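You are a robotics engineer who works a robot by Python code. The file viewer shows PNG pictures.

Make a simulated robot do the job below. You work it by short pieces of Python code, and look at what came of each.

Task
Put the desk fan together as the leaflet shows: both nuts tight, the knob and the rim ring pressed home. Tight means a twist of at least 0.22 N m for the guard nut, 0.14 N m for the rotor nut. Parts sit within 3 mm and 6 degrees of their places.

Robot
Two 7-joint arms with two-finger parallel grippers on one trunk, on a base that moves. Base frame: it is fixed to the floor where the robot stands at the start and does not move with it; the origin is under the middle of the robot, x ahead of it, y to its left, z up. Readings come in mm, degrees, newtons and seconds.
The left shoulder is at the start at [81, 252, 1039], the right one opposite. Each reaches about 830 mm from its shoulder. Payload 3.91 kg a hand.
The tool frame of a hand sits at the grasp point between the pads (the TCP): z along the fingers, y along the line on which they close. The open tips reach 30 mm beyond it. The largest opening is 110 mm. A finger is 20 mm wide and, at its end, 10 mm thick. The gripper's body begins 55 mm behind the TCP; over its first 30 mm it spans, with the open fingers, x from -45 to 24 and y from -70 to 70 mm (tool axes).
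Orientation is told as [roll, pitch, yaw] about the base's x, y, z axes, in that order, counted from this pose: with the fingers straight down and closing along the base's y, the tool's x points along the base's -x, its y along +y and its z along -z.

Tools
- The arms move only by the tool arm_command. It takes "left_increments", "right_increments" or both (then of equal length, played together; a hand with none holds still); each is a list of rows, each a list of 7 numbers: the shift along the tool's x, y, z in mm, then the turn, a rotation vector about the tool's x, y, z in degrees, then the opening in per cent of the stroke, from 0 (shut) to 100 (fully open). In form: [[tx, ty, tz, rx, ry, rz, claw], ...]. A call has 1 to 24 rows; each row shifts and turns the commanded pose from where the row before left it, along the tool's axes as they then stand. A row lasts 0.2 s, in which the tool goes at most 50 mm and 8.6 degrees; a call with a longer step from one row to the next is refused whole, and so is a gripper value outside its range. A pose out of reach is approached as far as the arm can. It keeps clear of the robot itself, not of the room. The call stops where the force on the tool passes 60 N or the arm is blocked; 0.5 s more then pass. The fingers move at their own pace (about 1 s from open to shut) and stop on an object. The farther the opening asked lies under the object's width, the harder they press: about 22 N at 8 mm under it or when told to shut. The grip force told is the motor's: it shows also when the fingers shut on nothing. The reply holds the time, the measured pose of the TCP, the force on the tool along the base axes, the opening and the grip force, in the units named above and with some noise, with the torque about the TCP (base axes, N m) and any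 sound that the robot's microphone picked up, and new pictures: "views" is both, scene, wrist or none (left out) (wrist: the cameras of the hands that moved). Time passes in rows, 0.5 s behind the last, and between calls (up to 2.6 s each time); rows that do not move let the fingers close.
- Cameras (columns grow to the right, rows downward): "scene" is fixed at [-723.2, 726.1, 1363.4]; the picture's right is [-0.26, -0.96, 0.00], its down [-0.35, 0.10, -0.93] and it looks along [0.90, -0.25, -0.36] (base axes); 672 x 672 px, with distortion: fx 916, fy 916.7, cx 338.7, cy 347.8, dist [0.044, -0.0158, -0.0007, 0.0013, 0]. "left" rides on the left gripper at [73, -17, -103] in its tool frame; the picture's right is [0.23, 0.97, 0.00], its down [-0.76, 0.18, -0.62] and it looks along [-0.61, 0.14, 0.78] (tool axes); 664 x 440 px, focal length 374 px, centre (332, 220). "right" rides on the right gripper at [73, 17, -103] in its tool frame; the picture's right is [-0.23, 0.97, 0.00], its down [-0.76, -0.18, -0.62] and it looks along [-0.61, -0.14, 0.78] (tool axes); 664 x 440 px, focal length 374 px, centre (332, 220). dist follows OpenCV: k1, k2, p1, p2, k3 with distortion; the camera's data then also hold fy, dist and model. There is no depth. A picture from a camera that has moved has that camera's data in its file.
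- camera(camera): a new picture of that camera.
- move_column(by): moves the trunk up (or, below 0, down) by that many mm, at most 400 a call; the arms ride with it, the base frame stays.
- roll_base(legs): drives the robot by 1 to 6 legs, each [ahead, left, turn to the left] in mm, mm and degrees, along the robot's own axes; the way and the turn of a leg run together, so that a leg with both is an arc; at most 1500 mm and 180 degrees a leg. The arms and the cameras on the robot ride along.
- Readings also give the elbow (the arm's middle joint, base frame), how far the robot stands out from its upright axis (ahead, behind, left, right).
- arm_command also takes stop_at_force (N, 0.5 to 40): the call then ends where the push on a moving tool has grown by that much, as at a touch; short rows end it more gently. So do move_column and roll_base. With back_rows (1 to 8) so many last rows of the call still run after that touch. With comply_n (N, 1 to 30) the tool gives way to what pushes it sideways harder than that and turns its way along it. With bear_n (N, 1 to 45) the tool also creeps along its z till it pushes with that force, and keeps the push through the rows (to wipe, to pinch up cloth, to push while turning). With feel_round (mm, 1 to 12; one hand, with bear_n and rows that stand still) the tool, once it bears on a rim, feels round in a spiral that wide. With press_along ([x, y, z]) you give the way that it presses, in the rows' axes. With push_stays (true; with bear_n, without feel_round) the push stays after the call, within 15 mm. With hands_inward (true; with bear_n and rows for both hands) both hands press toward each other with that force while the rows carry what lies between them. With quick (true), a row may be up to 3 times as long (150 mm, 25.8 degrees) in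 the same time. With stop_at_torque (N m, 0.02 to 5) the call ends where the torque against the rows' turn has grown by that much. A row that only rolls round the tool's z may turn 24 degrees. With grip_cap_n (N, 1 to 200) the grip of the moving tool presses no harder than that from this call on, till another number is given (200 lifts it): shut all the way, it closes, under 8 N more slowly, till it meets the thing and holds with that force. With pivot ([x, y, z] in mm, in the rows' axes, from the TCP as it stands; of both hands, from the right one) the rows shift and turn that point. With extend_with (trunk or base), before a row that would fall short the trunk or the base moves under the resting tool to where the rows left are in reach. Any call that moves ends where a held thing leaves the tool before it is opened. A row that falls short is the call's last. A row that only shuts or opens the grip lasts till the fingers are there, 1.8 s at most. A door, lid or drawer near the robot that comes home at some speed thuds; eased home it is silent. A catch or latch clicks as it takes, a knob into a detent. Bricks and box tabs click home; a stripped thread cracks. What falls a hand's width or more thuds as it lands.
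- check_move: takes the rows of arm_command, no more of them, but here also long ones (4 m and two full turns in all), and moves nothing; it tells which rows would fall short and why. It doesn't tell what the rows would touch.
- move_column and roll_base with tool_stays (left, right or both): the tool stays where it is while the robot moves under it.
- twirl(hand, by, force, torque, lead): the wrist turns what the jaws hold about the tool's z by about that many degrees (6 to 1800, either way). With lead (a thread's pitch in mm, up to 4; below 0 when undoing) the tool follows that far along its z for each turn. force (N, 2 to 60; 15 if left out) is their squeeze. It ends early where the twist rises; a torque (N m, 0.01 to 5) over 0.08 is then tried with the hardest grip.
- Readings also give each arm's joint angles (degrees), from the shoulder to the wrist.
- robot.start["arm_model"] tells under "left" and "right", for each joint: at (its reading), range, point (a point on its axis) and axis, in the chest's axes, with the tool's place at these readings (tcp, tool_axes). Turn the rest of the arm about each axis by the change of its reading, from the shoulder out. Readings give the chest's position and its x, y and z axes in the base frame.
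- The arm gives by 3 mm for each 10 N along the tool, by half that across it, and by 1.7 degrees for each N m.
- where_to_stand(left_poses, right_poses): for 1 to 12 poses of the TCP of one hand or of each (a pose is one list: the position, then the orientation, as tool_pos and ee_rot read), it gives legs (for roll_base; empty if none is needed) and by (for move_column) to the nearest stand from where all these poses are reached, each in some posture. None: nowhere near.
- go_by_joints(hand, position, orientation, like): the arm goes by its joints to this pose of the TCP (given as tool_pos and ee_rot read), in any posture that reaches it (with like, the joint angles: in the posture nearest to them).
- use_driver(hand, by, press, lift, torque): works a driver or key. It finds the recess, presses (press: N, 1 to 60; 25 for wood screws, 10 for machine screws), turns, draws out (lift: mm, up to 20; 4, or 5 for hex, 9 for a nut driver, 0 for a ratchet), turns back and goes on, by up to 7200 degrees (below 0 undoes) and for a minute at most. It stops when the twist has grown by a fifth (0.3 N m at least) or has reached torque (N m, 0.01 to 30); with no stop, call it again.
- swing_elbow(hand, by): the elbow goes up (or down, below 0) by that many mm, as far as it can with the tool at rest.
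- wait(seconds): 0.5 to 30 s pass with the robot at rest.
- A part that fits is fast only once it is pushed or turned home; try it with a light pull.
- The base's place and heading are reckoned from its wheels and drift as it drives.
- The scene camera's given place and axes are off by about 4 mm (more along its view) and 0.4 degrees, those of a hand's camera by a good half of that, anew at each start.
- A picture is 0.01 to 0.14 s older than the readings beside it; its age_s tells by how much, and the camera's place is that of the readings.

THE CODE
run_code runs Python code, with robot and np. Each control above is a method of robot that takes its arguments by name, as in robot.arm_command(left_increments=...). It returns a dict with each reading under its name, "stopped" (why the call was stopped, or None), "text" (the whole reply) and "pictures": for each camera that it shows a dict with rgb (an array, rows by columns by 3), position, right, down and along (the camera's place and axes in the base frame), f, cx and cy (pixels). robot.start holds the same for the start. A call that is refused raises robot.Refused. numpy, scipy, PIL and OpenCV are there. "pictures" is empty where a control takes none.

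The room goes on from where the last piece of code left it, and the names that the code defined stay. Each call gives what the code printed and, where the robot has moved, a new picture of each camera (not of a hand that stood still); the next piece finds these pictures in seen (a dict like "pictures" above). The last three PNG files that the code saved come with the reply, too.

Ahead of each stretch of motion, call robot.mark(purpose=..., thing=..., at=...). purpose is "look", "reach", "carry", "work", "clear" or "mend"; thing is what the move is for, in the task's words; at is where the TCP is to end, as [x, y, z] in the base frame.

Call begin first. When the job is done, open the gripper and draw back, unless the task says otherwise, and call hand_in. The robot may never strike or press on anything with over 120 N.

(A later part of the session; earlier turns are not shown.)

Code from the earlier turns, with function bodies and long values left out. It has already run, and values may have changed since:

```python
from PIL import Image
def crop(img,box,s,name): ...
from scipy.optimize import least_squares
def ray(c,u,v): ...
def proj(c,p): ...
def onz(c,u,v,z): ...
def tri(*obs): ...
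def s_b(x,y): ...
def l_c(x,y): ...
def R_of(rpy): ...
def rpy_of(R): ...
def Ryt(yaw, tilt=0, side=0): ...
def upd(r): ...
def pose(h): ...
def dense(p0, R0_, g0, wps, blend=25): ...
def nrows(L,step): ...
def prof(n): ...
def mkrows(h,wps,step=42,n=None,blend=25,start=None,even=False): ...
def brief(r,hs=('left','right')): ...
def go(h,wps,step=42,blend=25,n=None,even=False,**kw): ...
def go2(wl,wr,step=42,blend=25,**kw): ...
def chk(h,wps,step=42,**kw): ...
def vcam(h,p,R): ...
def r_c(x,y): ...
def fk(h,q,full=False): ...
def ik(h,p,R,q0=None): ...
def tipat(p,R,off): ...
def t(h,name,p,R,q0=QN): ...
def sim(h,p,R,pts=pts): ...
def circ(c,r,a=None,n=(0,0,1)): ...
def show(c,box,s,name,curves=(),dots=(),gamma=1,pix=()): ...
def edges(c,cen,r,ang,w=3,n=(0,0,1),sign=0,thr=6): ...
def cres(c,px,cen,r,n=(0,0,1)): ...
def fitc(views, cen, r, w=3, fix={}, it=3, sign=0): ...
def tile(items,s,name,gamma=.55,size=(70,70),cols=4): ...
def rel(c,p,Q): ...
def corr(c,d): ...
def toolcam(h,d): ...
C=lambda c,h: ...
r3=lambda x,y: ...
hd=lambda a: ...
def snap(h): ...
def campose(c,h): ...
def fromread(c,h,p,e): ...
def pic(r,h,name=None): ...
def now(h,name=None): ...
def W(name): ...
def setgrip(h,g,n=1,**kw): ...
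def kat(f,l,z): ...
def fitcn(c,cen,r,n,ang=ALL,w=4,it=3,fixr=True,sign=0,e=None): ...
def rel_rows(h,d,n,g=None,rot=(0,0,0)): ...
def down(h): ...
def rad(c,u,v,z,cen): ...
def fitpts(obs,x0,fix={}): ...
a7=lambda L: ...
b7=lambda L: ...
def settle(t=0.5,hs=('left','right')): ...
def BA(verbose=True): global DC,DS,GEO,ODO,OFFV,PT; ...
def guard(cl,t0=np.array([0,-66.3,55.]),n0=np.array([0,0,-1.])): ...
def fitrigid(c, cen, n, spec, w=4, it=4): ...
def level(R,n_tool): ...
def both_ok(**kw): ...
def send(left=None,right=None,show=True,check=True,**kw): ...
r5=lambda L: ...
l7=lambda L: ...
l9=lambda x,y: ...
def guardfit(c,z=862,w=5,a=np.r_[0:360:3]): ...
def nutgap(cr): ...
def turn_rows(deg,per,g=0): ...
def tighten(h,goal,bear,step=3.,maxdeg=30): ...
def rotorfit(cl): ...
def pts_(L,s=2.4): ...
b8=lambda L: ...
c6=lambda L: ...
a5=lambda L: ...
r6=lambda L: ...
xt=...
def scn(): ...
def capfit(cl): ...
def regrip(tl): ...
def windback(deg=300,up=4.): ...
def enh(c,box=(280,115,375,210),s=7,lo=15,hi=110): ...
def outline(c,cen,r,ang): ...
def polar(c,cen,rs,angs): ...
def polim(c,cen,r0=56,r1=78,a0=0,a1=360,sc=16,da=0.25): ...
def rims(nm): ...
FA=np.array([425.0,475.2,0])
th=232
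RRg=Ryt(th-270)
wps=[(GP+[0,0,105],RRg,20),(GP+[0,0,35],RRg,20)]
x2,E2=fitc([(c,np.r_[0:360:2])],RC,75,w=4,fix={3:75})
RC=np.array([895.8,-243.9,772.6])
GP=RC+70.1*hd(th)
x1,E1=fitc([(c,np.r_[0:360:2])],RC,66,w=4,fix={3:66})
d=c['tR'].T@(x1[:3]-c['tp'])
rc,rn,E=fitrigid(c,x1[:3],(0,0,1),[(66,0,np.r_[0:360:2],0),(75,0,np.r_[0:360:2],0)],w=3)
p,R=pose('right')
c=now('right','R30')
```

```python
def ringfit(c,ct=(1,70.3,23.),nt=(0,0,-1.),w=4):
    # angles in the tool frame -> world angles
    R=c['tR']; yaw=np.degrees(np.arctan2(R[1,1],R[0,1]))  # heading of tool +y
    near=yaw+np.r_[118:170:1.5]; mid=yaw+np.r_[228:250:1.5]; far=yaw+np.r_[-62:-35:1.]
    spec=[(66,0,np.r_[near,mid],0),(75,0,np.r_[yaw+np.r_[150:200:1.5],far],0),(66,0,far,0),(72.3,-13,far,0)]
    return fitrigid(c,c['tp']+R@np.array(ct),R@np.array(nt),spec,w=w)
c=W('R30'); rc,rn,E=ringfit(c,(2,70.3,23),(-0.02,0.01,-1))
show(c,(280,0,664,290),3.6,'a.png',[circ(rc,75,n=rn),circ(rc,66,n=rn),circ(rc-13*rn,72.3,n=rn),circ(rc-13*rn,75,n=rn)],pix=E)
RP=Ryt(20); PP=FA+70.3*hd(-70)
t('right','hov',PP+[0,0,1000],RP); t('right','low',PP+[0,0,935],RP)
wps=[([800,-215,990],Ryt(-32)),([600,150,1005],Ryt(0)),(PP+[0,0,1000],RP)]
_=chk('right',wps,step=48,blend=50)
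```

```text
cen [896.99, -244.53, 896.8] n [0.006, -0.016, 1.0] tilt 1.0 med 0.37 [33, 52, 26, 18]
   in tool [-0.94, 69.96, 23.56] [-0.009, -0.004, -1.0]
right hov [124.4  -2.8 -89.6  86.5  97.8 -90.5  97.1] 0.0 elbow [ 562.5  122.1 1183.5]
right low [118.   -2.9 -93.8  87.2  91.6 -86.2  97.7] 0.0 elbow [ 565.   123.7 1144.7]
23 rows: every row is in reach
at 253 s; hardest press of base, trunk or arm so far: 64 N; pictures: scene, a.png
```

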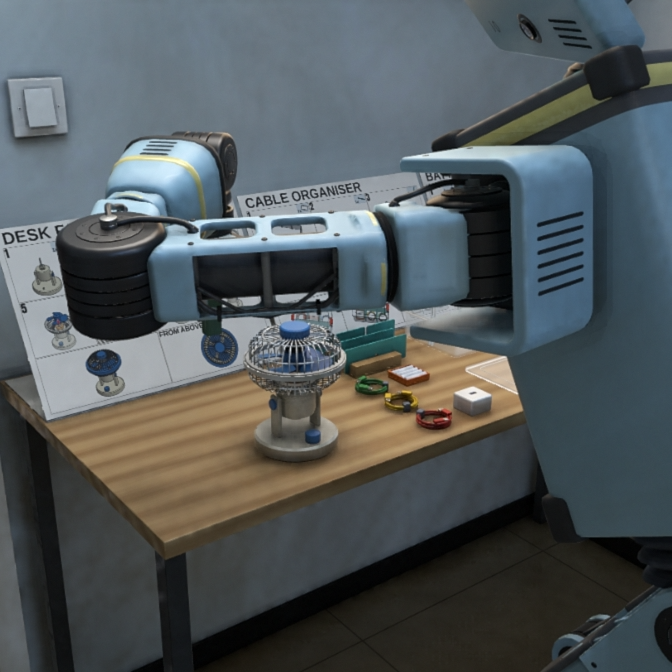

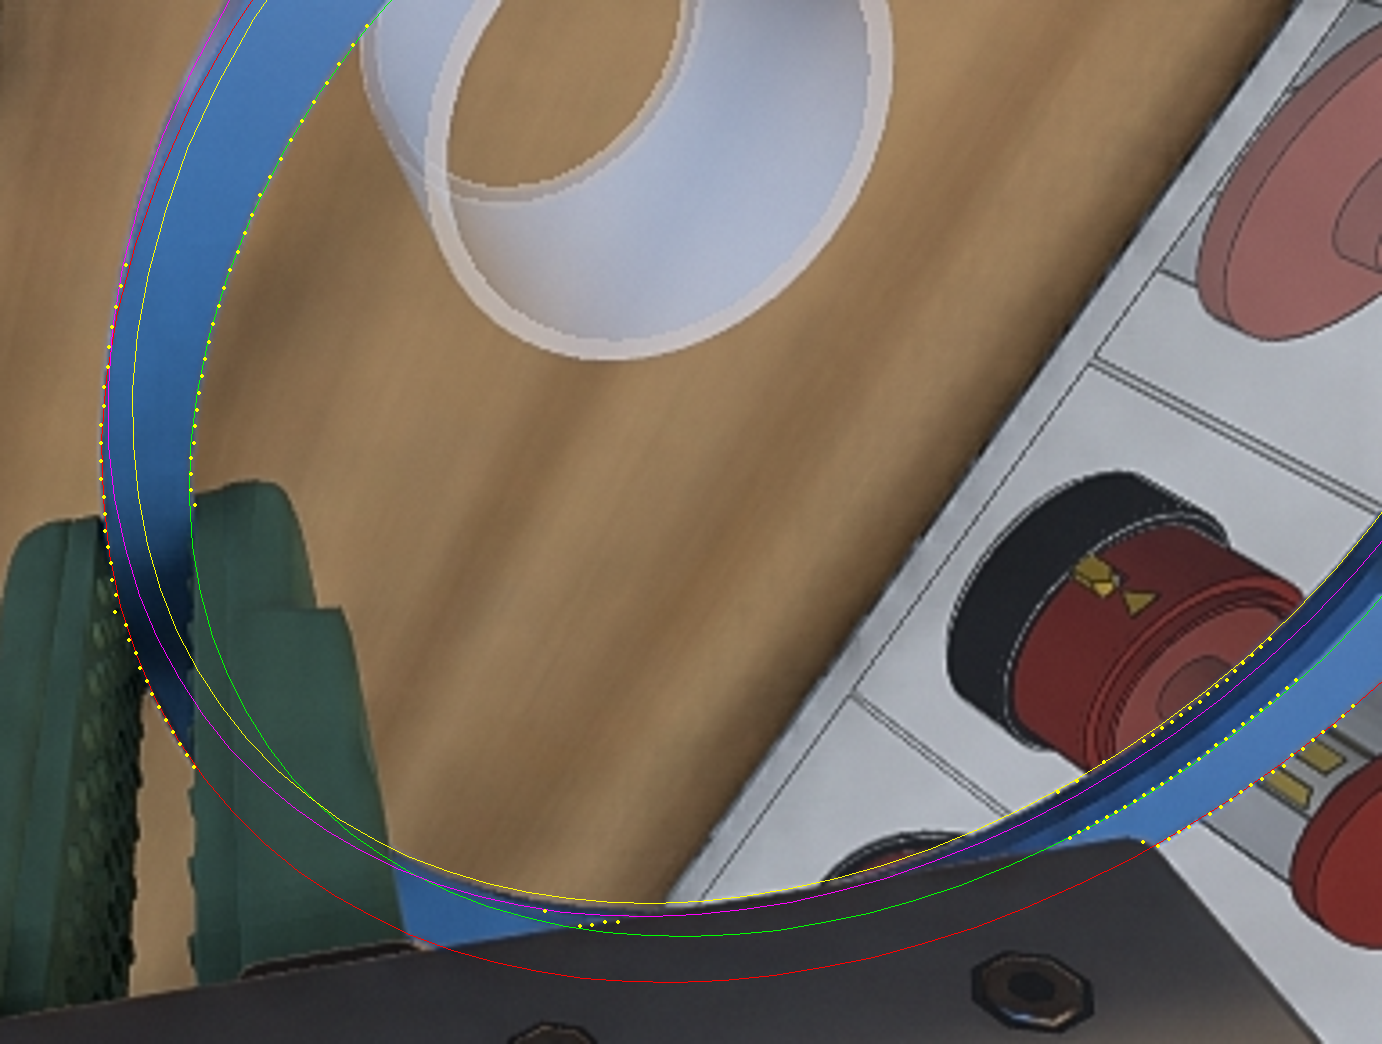

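```python
r=go('right',wps,step=48,blend=50,views='wrist')
c=now('right','R31')
rc,rn,E=ringfit(c,(-1,70,23.5),(-0.01,0,-1))
show(c,(200,0,664,290),3,'a.png',[circ(rc,75,n=rn),circ(rc,66,n=rn),circ(FA+[0,0,893.7],71.6),circ(FA+[0,0,937.3],20.7)],pix=E)
show(scn(),(220,280,380,400),8,'b.png',[circ(rc,75,n=rn),circ(rc-13*rn,75,n=rn)])
cl=now('left'); show(cl,(130,0,530,300),3.3,'c.png',[circ(rc,75,n=rn),circ(rc-13*rn,75,n=rn)])
```

```text
t 257.8 stopped: None
  right pos [444.4, 407.3, 998.4] rot [-0.4, -0.2, 20.3] F [0.4, 0.0, -1.1] T [-0.01, 0.0, -0.02] w 9.1 gf 22.7 
     q [123.8, -3.1, -88.5, 87.6, 96.7, -91.7, 98.2] elbow [562.7, 124.7, 1174.9]
  >> right joints allow a turn about the tool's z of: [70.0, -270.0] | hardest press of base, trunk or arm so far: 64 N | stops so far: 1
cen [422.34, 473.04, 972.79] n [-0.004, -0.011, 1.0] tilt 0.7 med 0.3 [40, 47, 27, 27]
   in tool [-2.03, 69.49, 25.13] [0.004, -0.016, -1.0]
at 258 s; hardest press of base, trunk or arm so far: 64 N; pictures: scene, right, a.png, b.png, c.png
```

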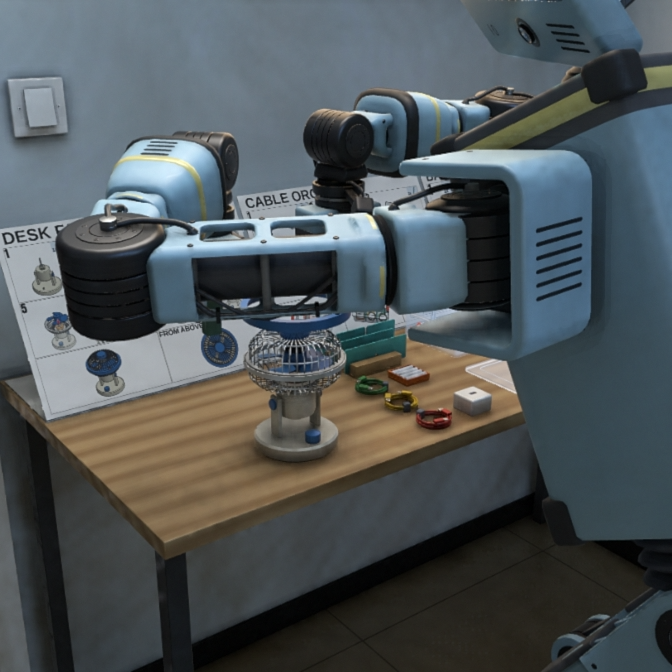

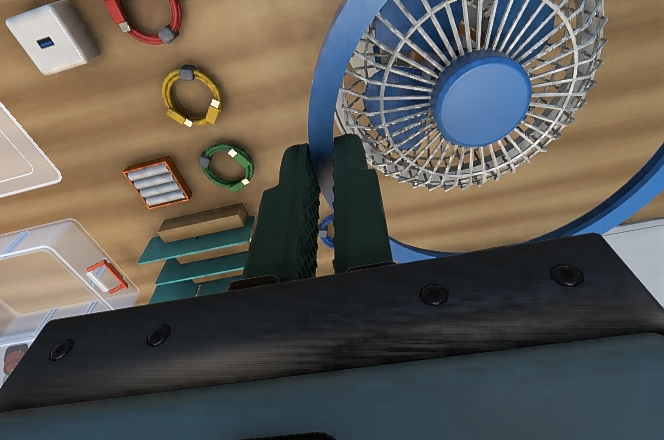

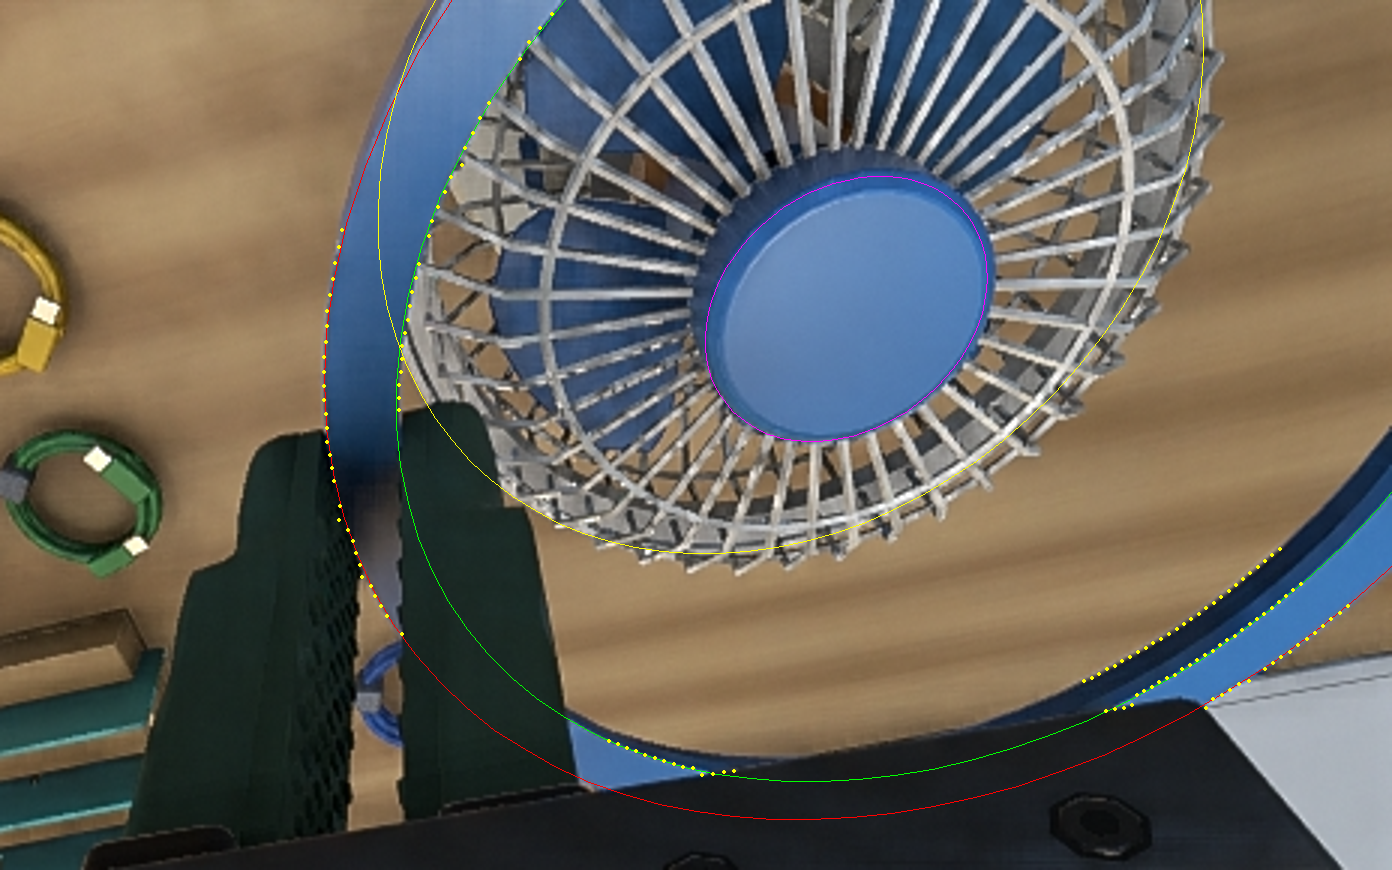

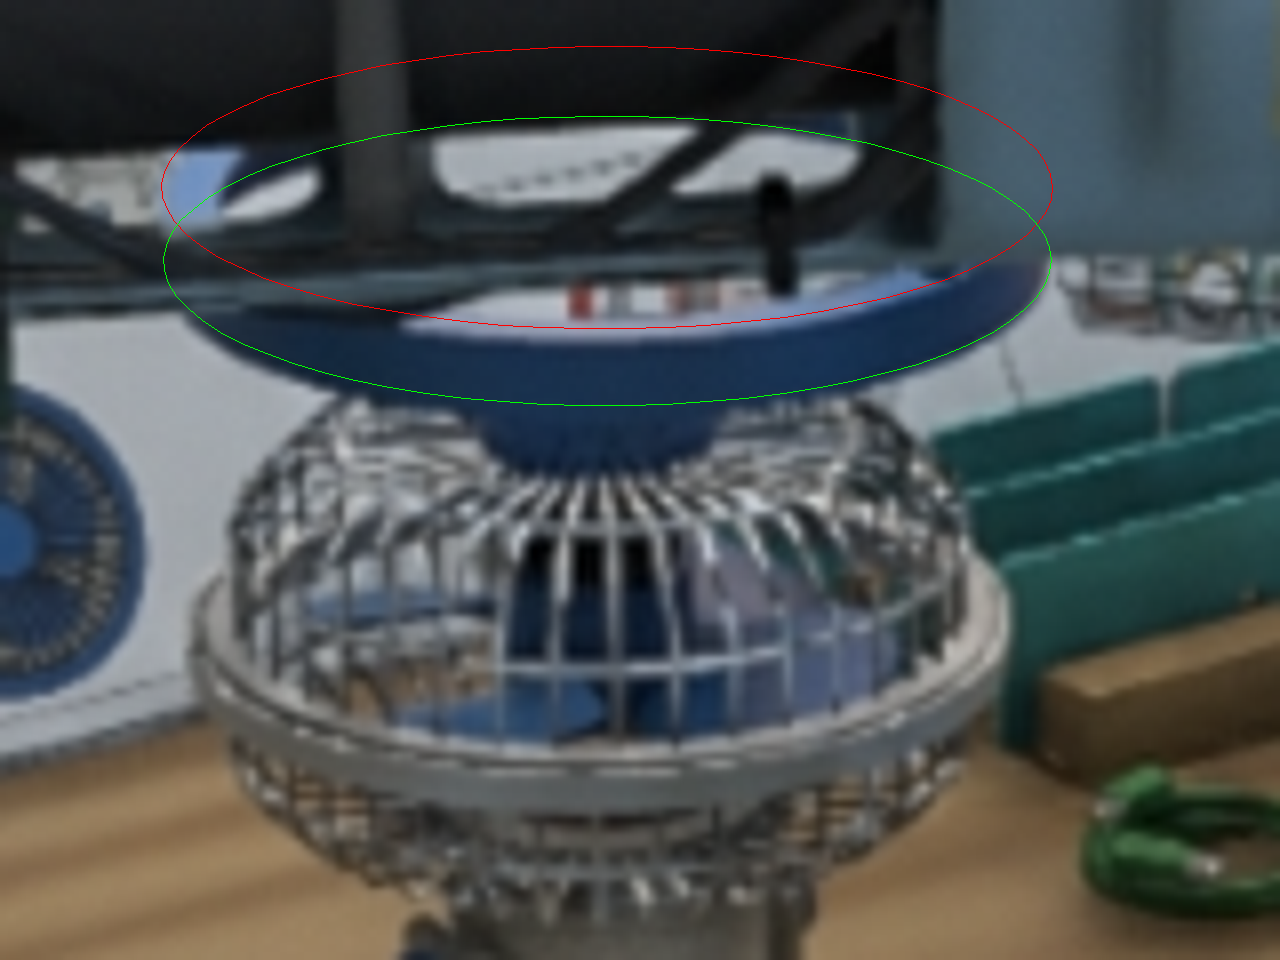

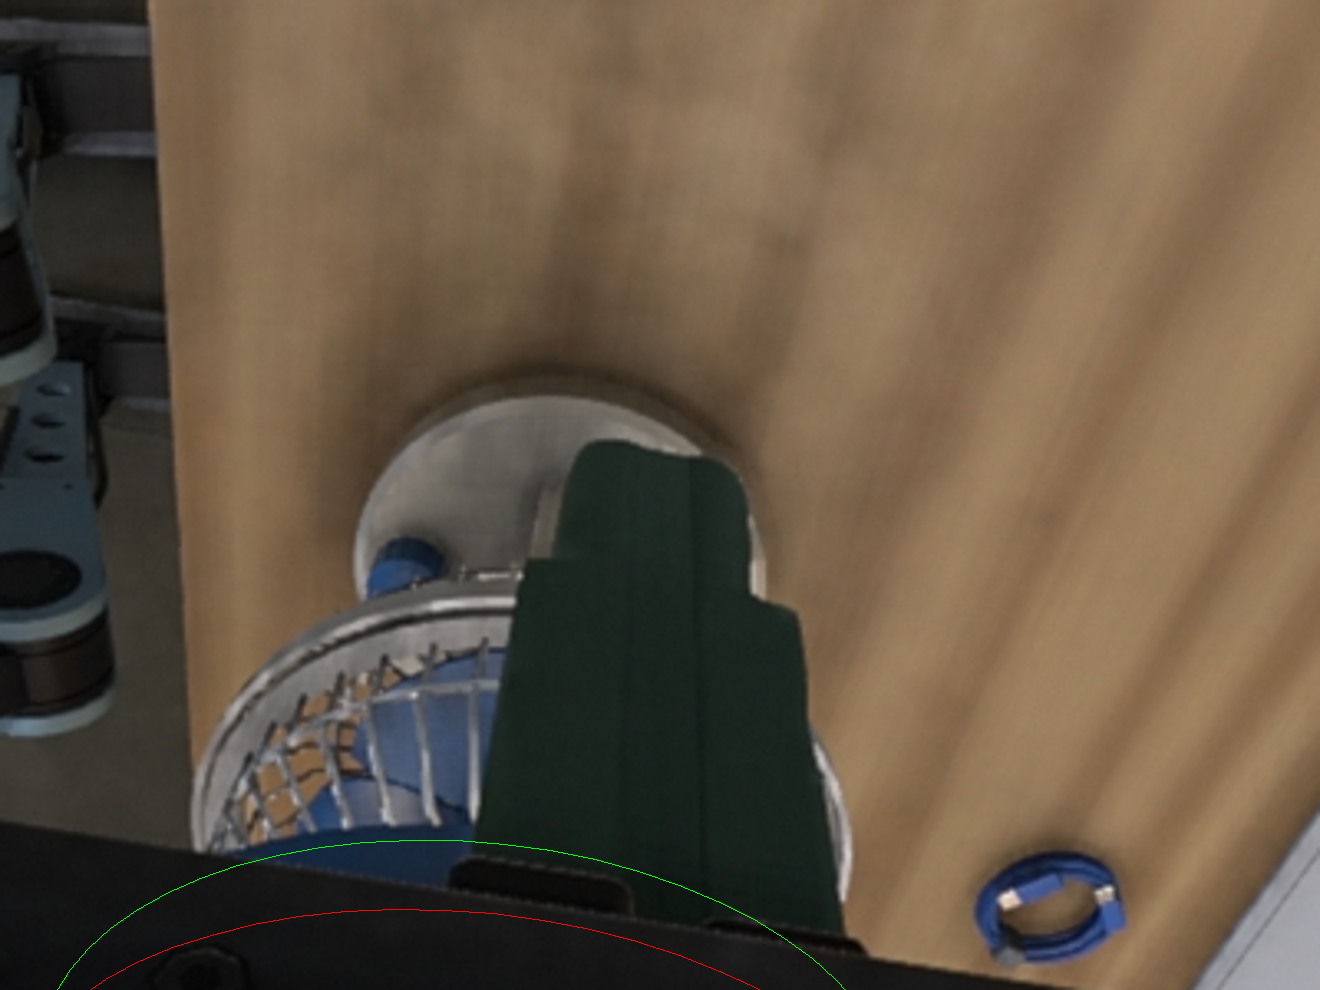

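```python
c=W('R31'); s=scn(); cl=now('left','L38')
# fan in each camera
cp,E1=fitc([(c,np.r_[-10:170:3]-40)],FA+[0,0,938],20.7,w=3,fix={3:20.7})
cp2,E2=fitc([(c,np.r_[-10:170:3]-40)],FA+[0,0,939.5],20.7,w=3,fix={3:20.7,2:939.6})
rr,E3=fitc([(c,np.r_[150:175:1,-75:-62:1])],FA+[0,0,893.7],71.6,w=3,fix={3:71.6,2:893.7},sign=-1)
show(c,(300,0,640,220),4,'a.png',[circ(cp2[:3],20.7),circ(rr[:3],71.6),circ(rr[:3]+[0,0,32],39.5),circ(rr[:3]+[0,0,14.7],62.5)],pix=np.concatenate([E2[0][1],E3[0][1]]))
ls,E4=fitc([(cl,np.r_[130:215:1.5,15:42:1.5])],FA+[0,0,893.7],71.6,w=2.5,fix={3:71.6,2:893.7},sign=-1)
lb,E5=fitc([(cl,np.r_[130:200:1.5,25:42:1.5])],FA+[0,0,886.5],71.6,w=3,fix={3:71.6,2:886.5})
show(cl,(170,150,410,310),6,'b.png',[circ(ls[:3],71.6),circ(lb[:3],71.6)],pix=np.concatenate([E4[0][1],E5[0][1]]))
a=W('R30')['rgb'].astype(float); b=c['rgb'].astype(float)
f=lambda im:np.clip((im[...,2]-im[...,0])*2+100,0,255)
Image.fromarray(np.stack([f(a),f(b),f(b)],2).astype(np.uint8)[0:290,280:664]).resize((1344,1015),Image.BICUBIC).save('c.png')
```

```text
fit [421.78, 471.72, 944.83, 20.7] n [57] med px 0.34
fit [424.02, 474.85, 939.6, 20.7] n [53] med px 0.41
fit [436.35, 477.73, 893.7, 71.6] n [3] med px 0.2
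fit [424.5, 475.21, 893.7, 71.6] n [66] med px 0.1
fit [425.88, 475.85, 886.5, 71.6] n [43] med px 0.65
at 258 s; hardest press of base, trunk or arm so far: 64 N; pictures: a.png, b.png, c.png
```

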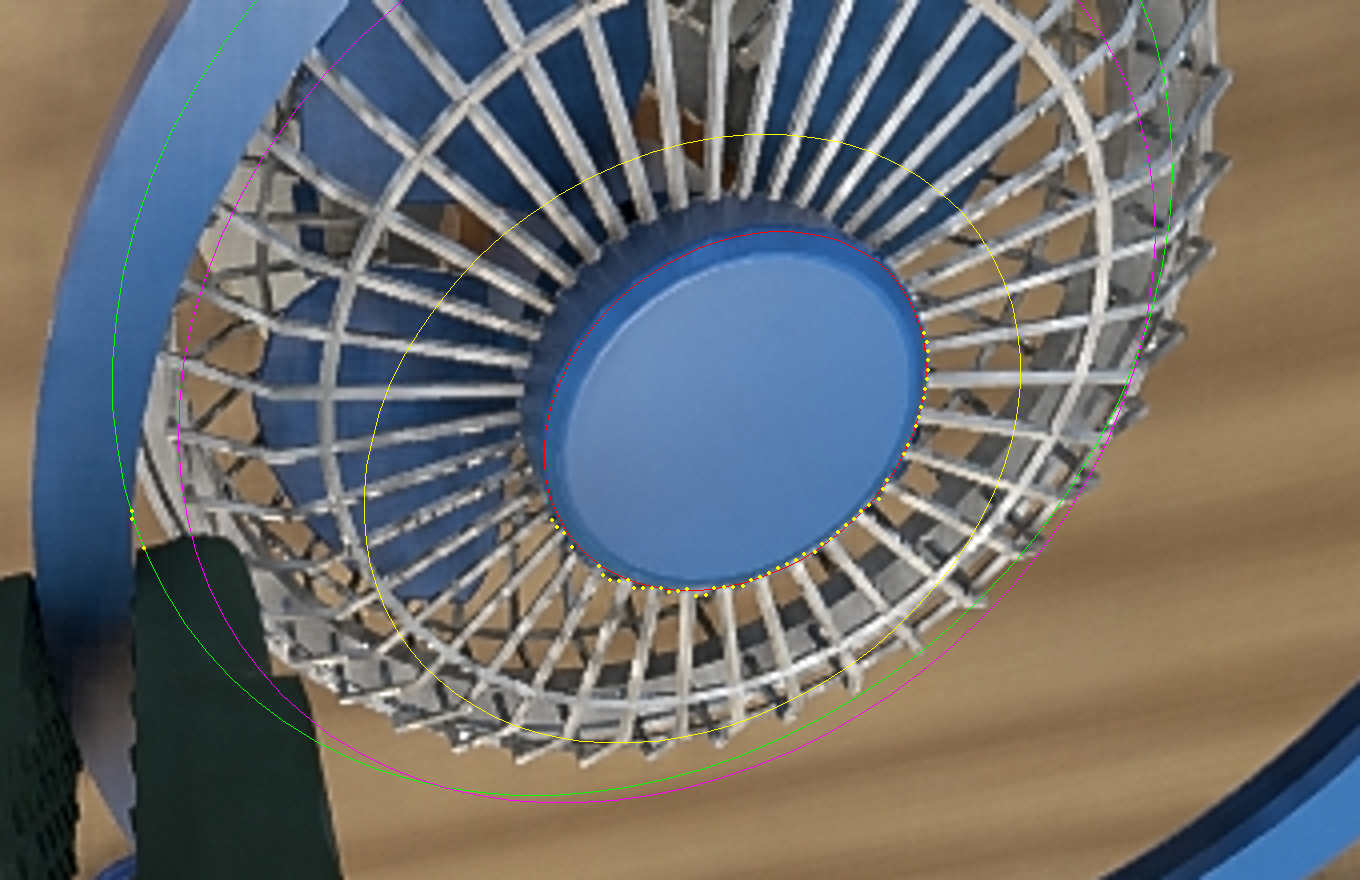

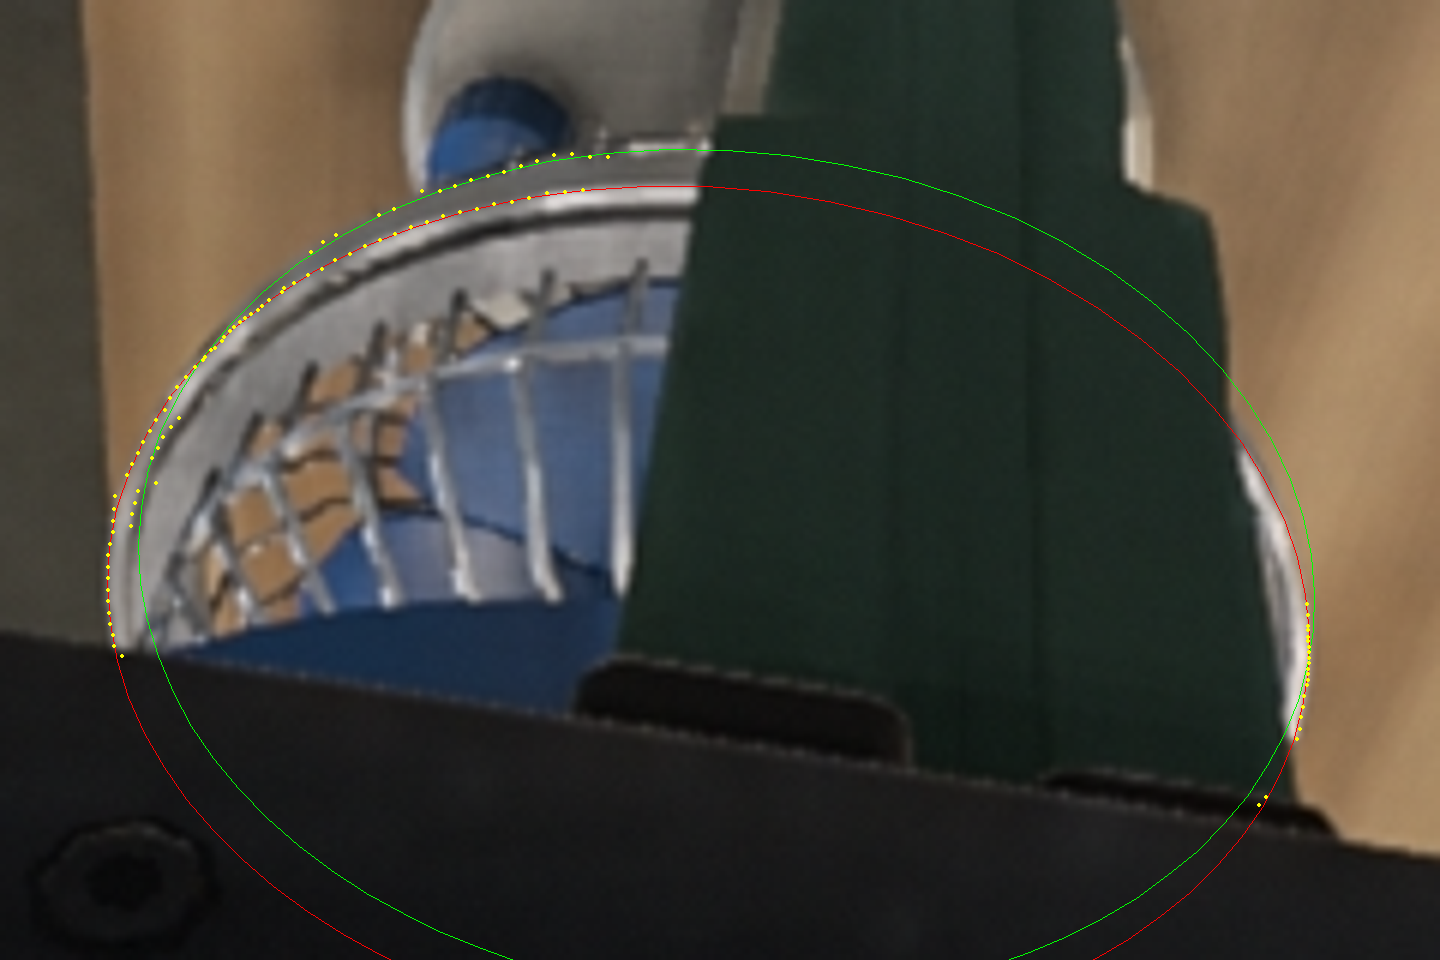

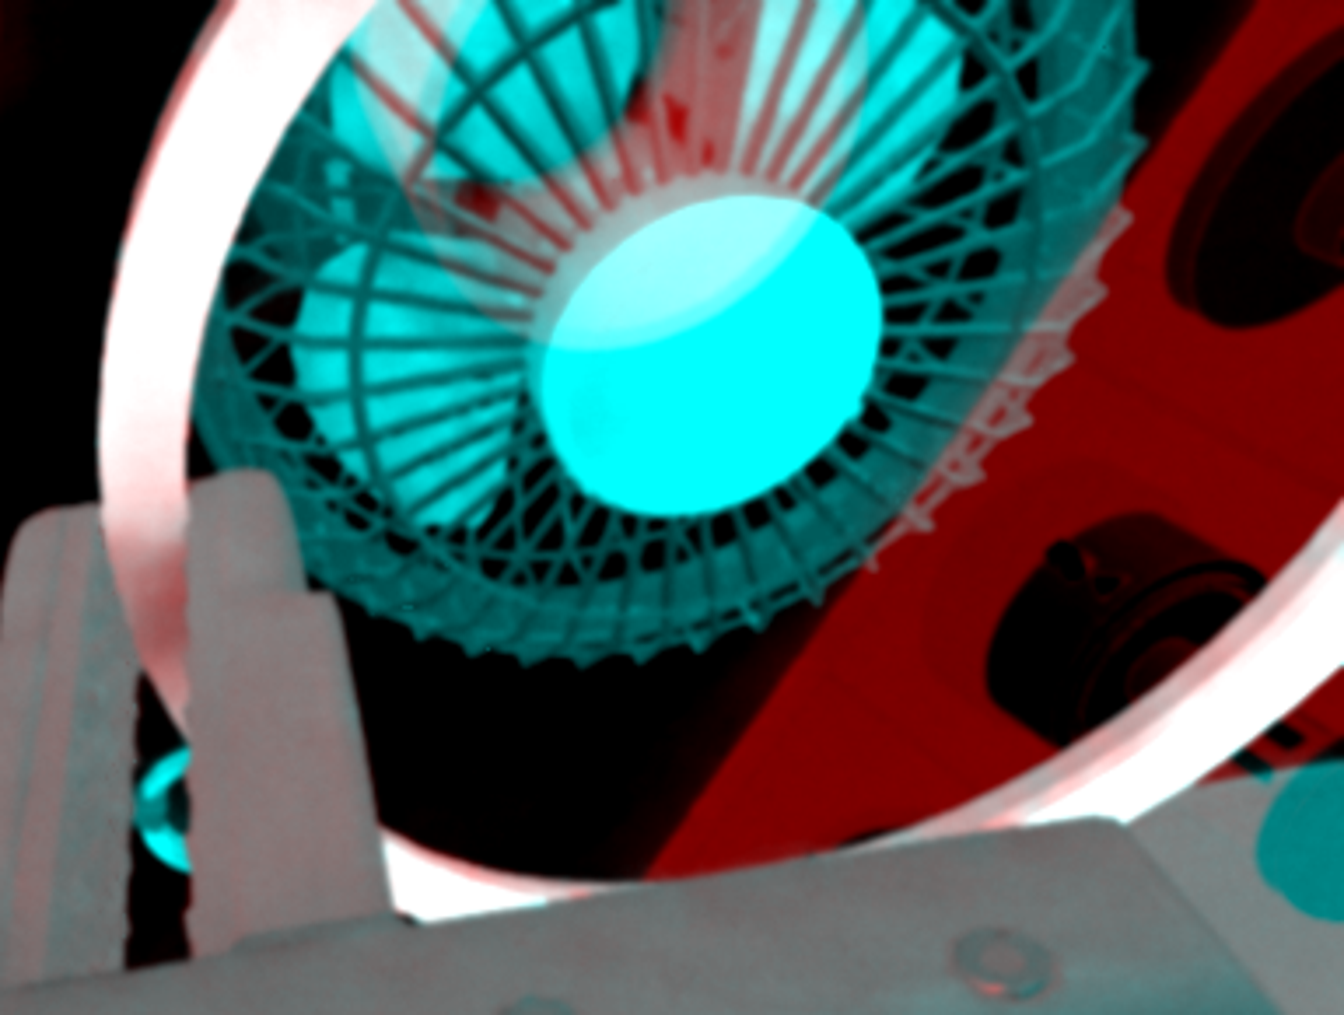

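```python
FA=np.array([424.8,475.3,0]); BT=np.array([0,70.1,37.3]); TL=11.5
RT=Ryt(20,0,-TL); print('tool y in world',RT[:,1])
def ringpose(zfar,off,R=RT,tl=TL): return tipat(FA+off*hd(110)+[0,0,zfar+72.3*np.sin(np.radians(tl))],R,BT)
P1=ringpose(900,2.5); print(P1,ringpose(889.5,2.5))
t('right','hook',ringpose(889.5,2.5),RT)
Rm=Ryt(20,0,-7)
wps=[(ringpose(925,1.5,Rm,7),Rm),(P1,RT)]
r=go('right',wps,step=16,blend=10,views='wrist')
c=now('right','R32'); s=scn(); cl=now('left','L39')
B=c['tp']+c['tR']@BT; n=-c['tR'][:,2]; print('B',B,n)
cv=[circ(B+13*n,75,n=n),circ(B,75,n=n),circ(B+13*n,66,n=n),circ(FA+[0,0,893.7],71.6)]
show(c,(200,0,664,290),3,'a.png',cv)
show(s,(220,290,380,410),8,'b.png',cv)
show(cl,(170,150,410,310),6,'c.png',cv)
```

```text
tool y in world [-0.3  0.9 -0.2]
[444.9 420.1 964.9] [444.9 420.1 954.4]
right hook [120.6 -12.  -93.3  75.   95.5 -98.5  94.5] 0.0 elbow [ 532.   163.9 1154.3]
t 259.4 stopped: None
  right pos [445.0, 418.8, 962.8] rot [-11.3, 0.0, 20.1] F [0.3, -0.8, -0.3] T [0.01, 0.01, 0.0] w 9.1 gf 21.7 
     q [122.2, -11.7, -94.2, 75.3, 97.4, -97.4, 94.2] elbow [531.0, 167.7, 1165.3]
  >> right joints allow a turn about the tool's z of: [80.0, -260.0] | hardest press of base, trunk or arm so far: 64 N | stops so far: 1
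B [423.9 476.5 912.5] [-0.1  0.2  1. ]
at 259 s; hardest press of base, trunk or arm so far: 64 N; pictures: scene, right, a.png, b.png, c.png
```

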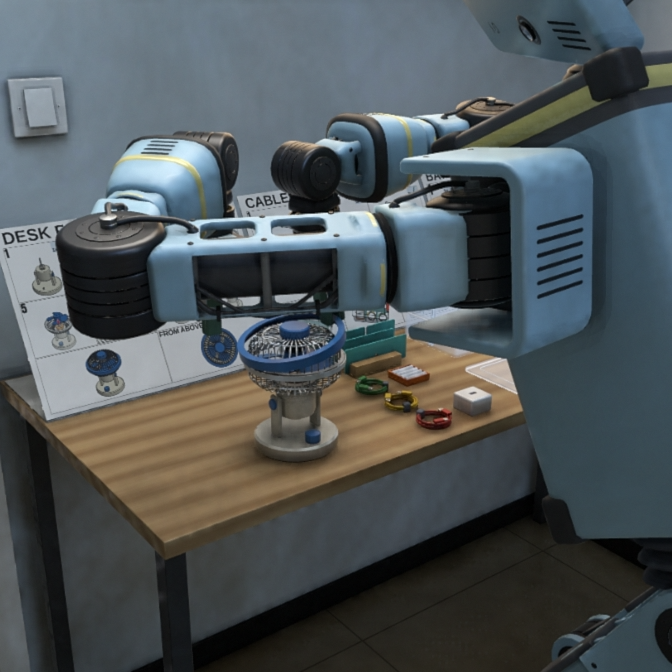

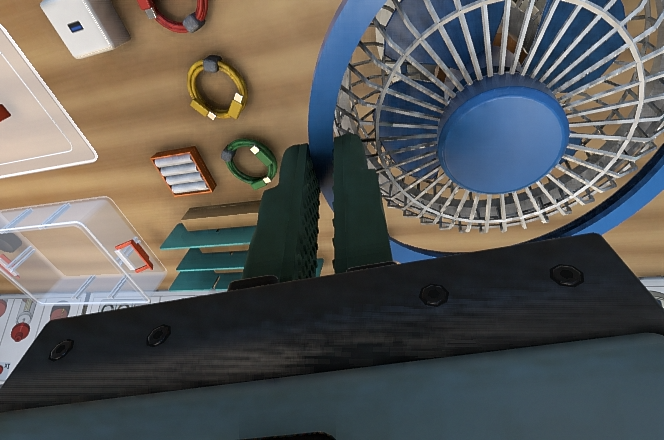

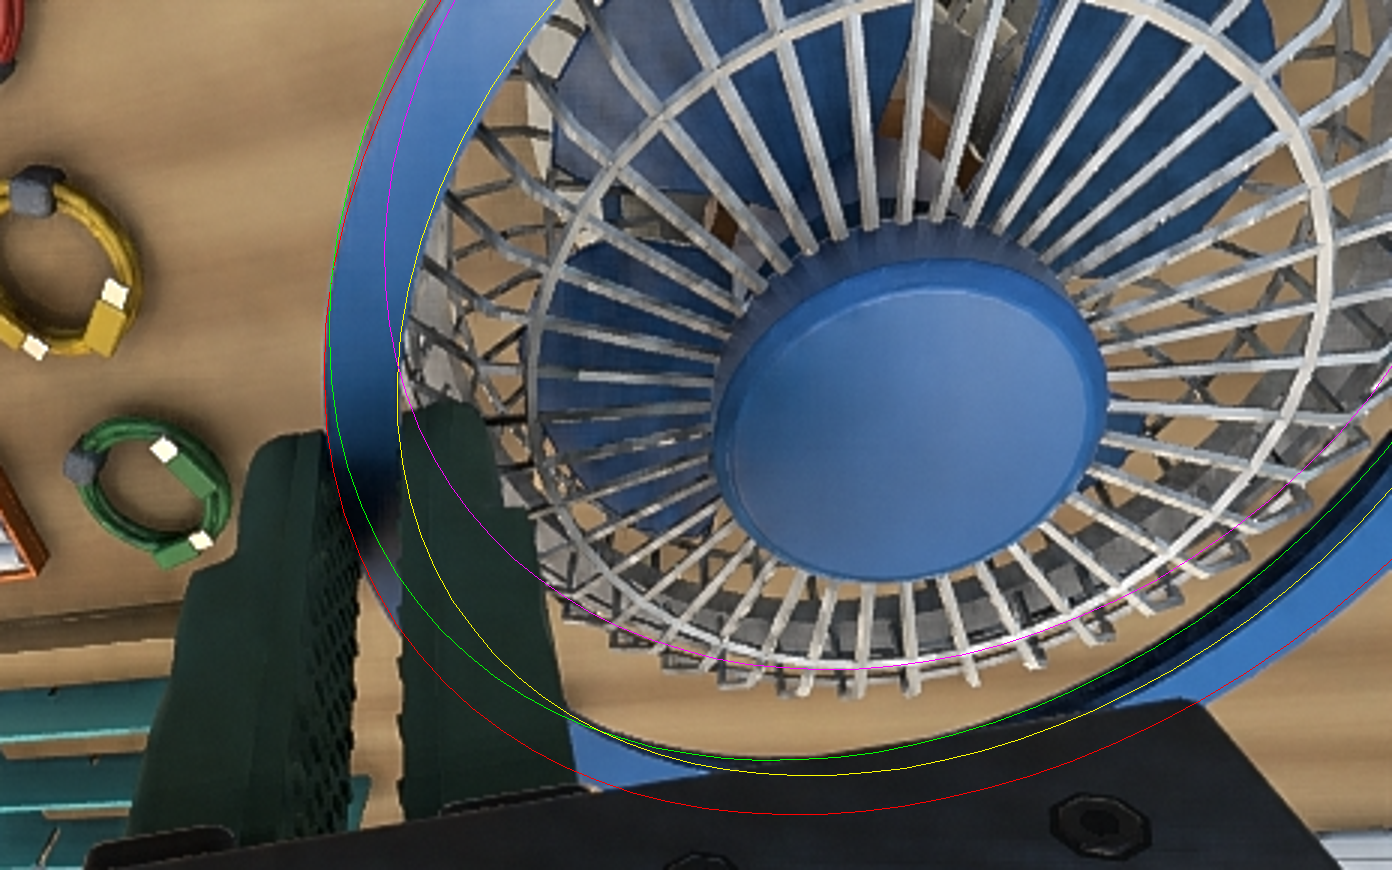

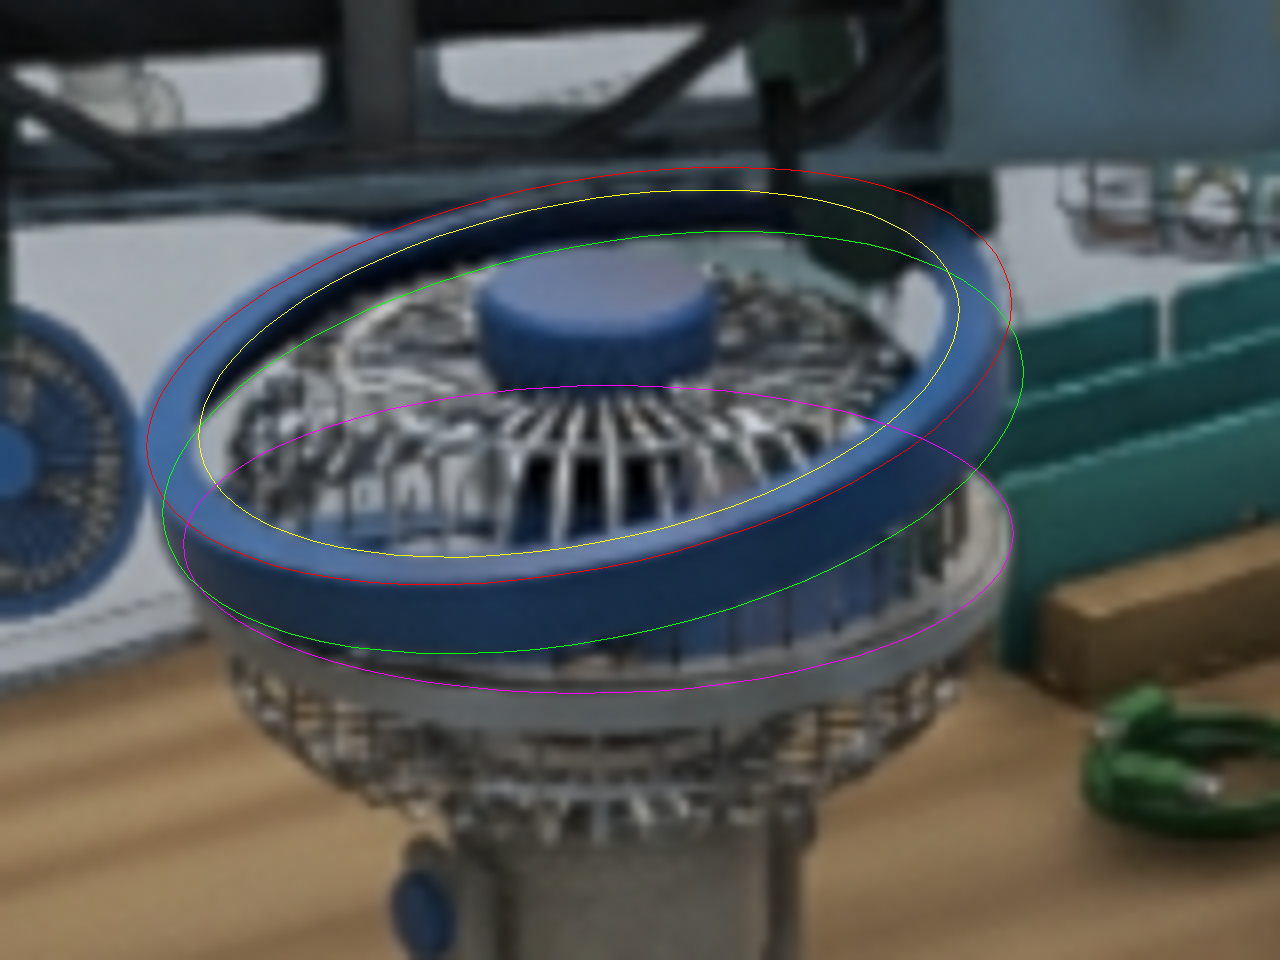

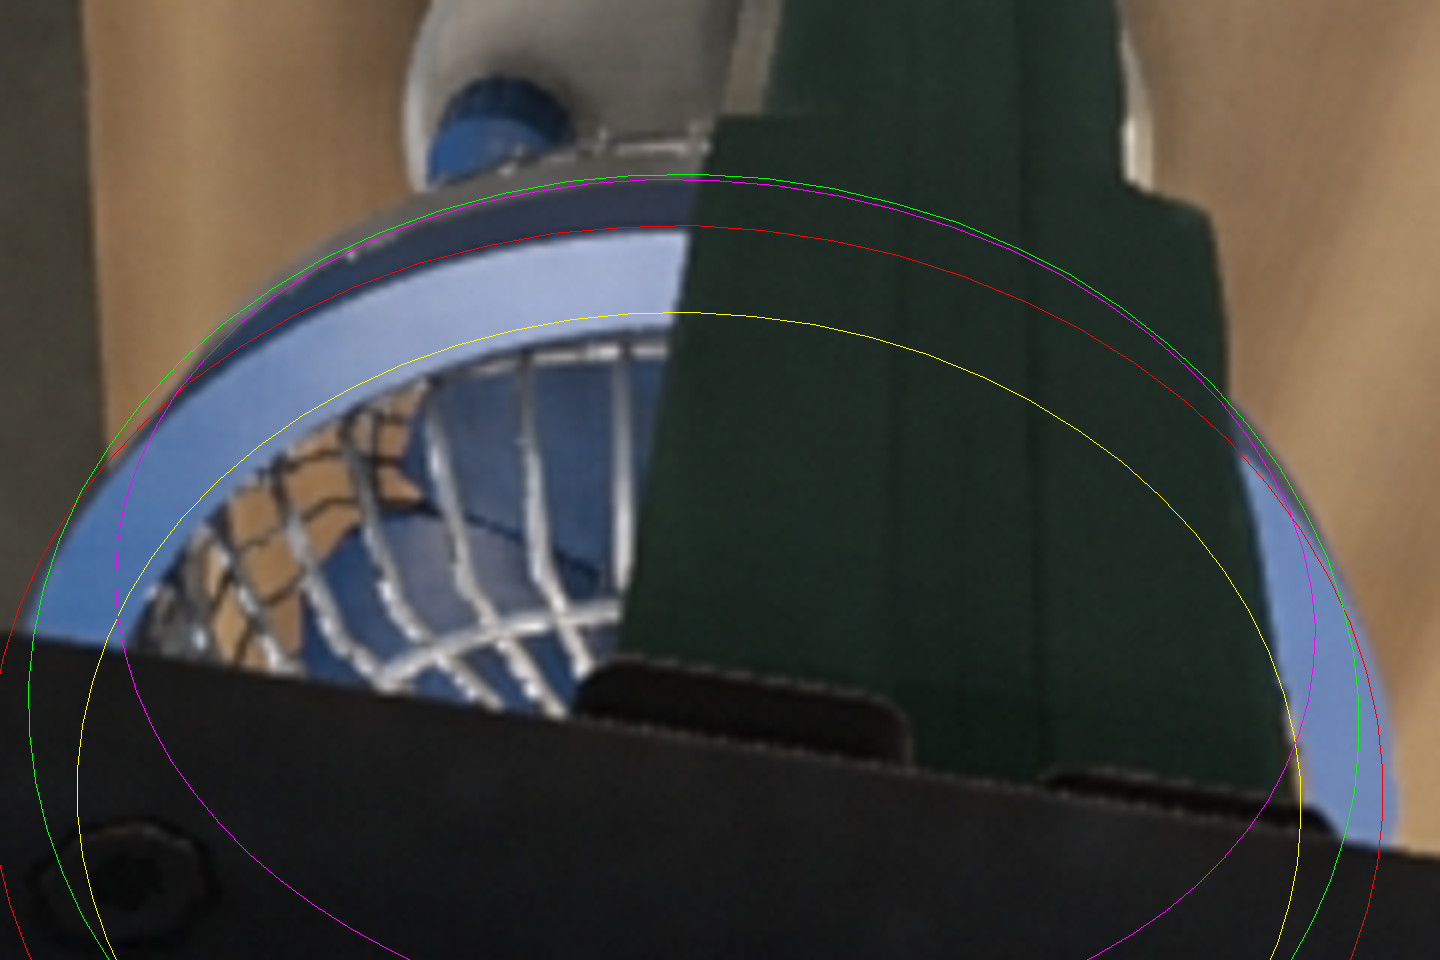

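```python
def shifted(c,d):
    c=dict(c); k='position' if 'position' in c else 'pos'; c[k]=np.array(c[k],float)+d; return c
print(c.keys(), s.keys())
def imshift(a,b,box):
    import cv2
    A=a[box[1]:box[3],box[0]:box[2]].astype(np.float32).mean(2);B_=b[box[1]:box[3],box[0]:box[2]].astype(np.float32).mean(2)
    M=np.eye(2,3,dtype=np.float32); _,M=cv2.findTransformECC(A,B_,M,cv2.MOTION_TRANSLATION); return M[:,2]
print('left image shift',imshift(W('L38')['rgb'],cl['rgb'],(200,100,300,172)),imshift(W('L38')['rgb'],cl['rgb'],(420,240,600,300)))
print(W('L38')['tp'],cl['tp'])
```

```text
dict_keys(['position', 'right', 'down', 'along', 'f', 'cx', 'cy', 'age_s', 'rgb', 'tp', 'tR', 'hand']) dict_keys(['position', 'right', 'down', 'along', 'f', 'cx', 'cy', 'fy', 'dist', 'model', 'age_s', 'rgb'])
left image shift [ 0.1 -0.1] [-0.  -0.1]
[381.6 592.3 984.2] [381.4 591.8 985. ]
at 259 s; hardest press of base, trunk or arm so far: 64 N; pictures: none, as the robot has not moved
```

```python
LP=FA+[0,0,893.7]
# left camera referred to the rim
cL=dict(W('L38')); cL=shifted(cL,LP-ls[:3]); cL['rgb']=cl['rgb']
# scene referred to the rim (picture taken before the front guard went on is gone; use near rim edges now)
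rs,Es=fitc([(s,np.r_[150:250:2])],FA+[0,0,886.7],71.6,w=2,fix={3:71.6,0:FA[0]},sign=-1)
rs2,Es2=fitc([(s,np.r_[185:265:2])],FA+[0,0,893.7],71.6,w=1.5,fix={3:71.6,0:FA[0]},sign=-1)
show(s,(220,290,380,410),8,'a.png',[circ(rs[:3],71.6),circ(rs2[:3],71.6)],pix=np.concatenate([Es[0][1],Es2[0][1]]))
def multifit(views,cen,n,it=4,w=3):
    x=np.r_[cen,n[0]/n[2],n[1]/n[2]]
    def nn(y): v=np.r_[y[3:],1]; return v/np.linalg.norm(v)
    for k in range(it):
        E=[(c,r,h,edges(c,x[:3]+h*nn(x),r,a,w if k<2 else 1.5,n=nn(x))) for c,spec in views for r,h,a in spec]
        S=least_squares(lambda y:np.concatenate([cres(c,e,y[:3]+h*nn(y),r,nn(y)) for c,r,h,e in E if len(e)]),x,loss='cauchy',f_scale=.5,x_scale=[1,1,1,.02,.02]); x=S.x
    n=nn(x); print('B',x[:3].round(2),'n',[round(float(v),3) for v in n],'tilt',np.degrees(np.arccos(n[2])).round(1),'med',np.median(abs(S.fun)).round(2),[len(e[3]) for e in E])
    d=x[:3]-LP; print('  offset: far %.2f  side(+20deg) %.2f  up %.2f'%(d@hd(110),d@hd(20),d[2]), ' lean far %.1f side %.1f'%(np.degrees(n@hd(110)),np.degrees(n@hd(20))))
    return x[:3],n,E
specL=[(75,13,np.r_[125:185:1.5,22:60:1.5]),(66,13,np.r_[125:180:1.5]),(75,0,np.r_[125:150:1.5])]
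Bl,nl,El=multifit([(cL,specL)],B,n)
sS=shifted(s,LP-rs2[:3])
specS=[(75,13,np.r_[60:240:2]),(75,0,np.r_[110:255:2]),(66,13,np.r_[60:100:2,200:280:2])]
Bs,ns,Es_=multifit([(sS,specS)],B,n,w=2)
Bj,nj,Ej=multifit([(cL,specL),(sS,specS)],B,n,w=2.5)
cv=[circ(Bj+13*nj,75,n=nj),circ(Bj,75,n=nj),circ(Bj+13*nj,66,n=nj),circ(LP,71.6)]
show(sS,(220,290,380,410),8,'b.png',cv); show(cL,(170,150,410,310),6,'c.png',cv)
```

```text
fit [424.8, 475.82, 886.65, 71.6] n [49] med px 0.2
fit [424.8, 475.6, 892.43, 71.6] n [23] med px 0.17
B [425.5 477.6 913. ] n [-0.06, 0.196, 0.979] tilt 11.8 med 0.33 [59, 35, 17]
  offset: far 1.90  side(+20deg) 1.45  up 19.25  lean far 11.7 side 0.6
B [432.4 476.8 910.5] n [-0.067, 0.182, 0.981] tilt 11.2 med 0.21 [85, 48, 53]
  offset: far -1.22  side(+20deg) 7.69  up 16.83  lean far 11.1 side -0.0
B [425.4 477.9 913.3] n [-0.064, 0.188, 0.98] tilt 11.4 med 0.33 [59, 35, 17, 87, 52, 51]
  offset: far 2.19  side(+20deg) 1.49  up 19.62  lean far 11.4 side 0.2
at 259 s; hardest press of base, trunk or arm so far: 64 N; pictures: a.png, b.png, c.png
```

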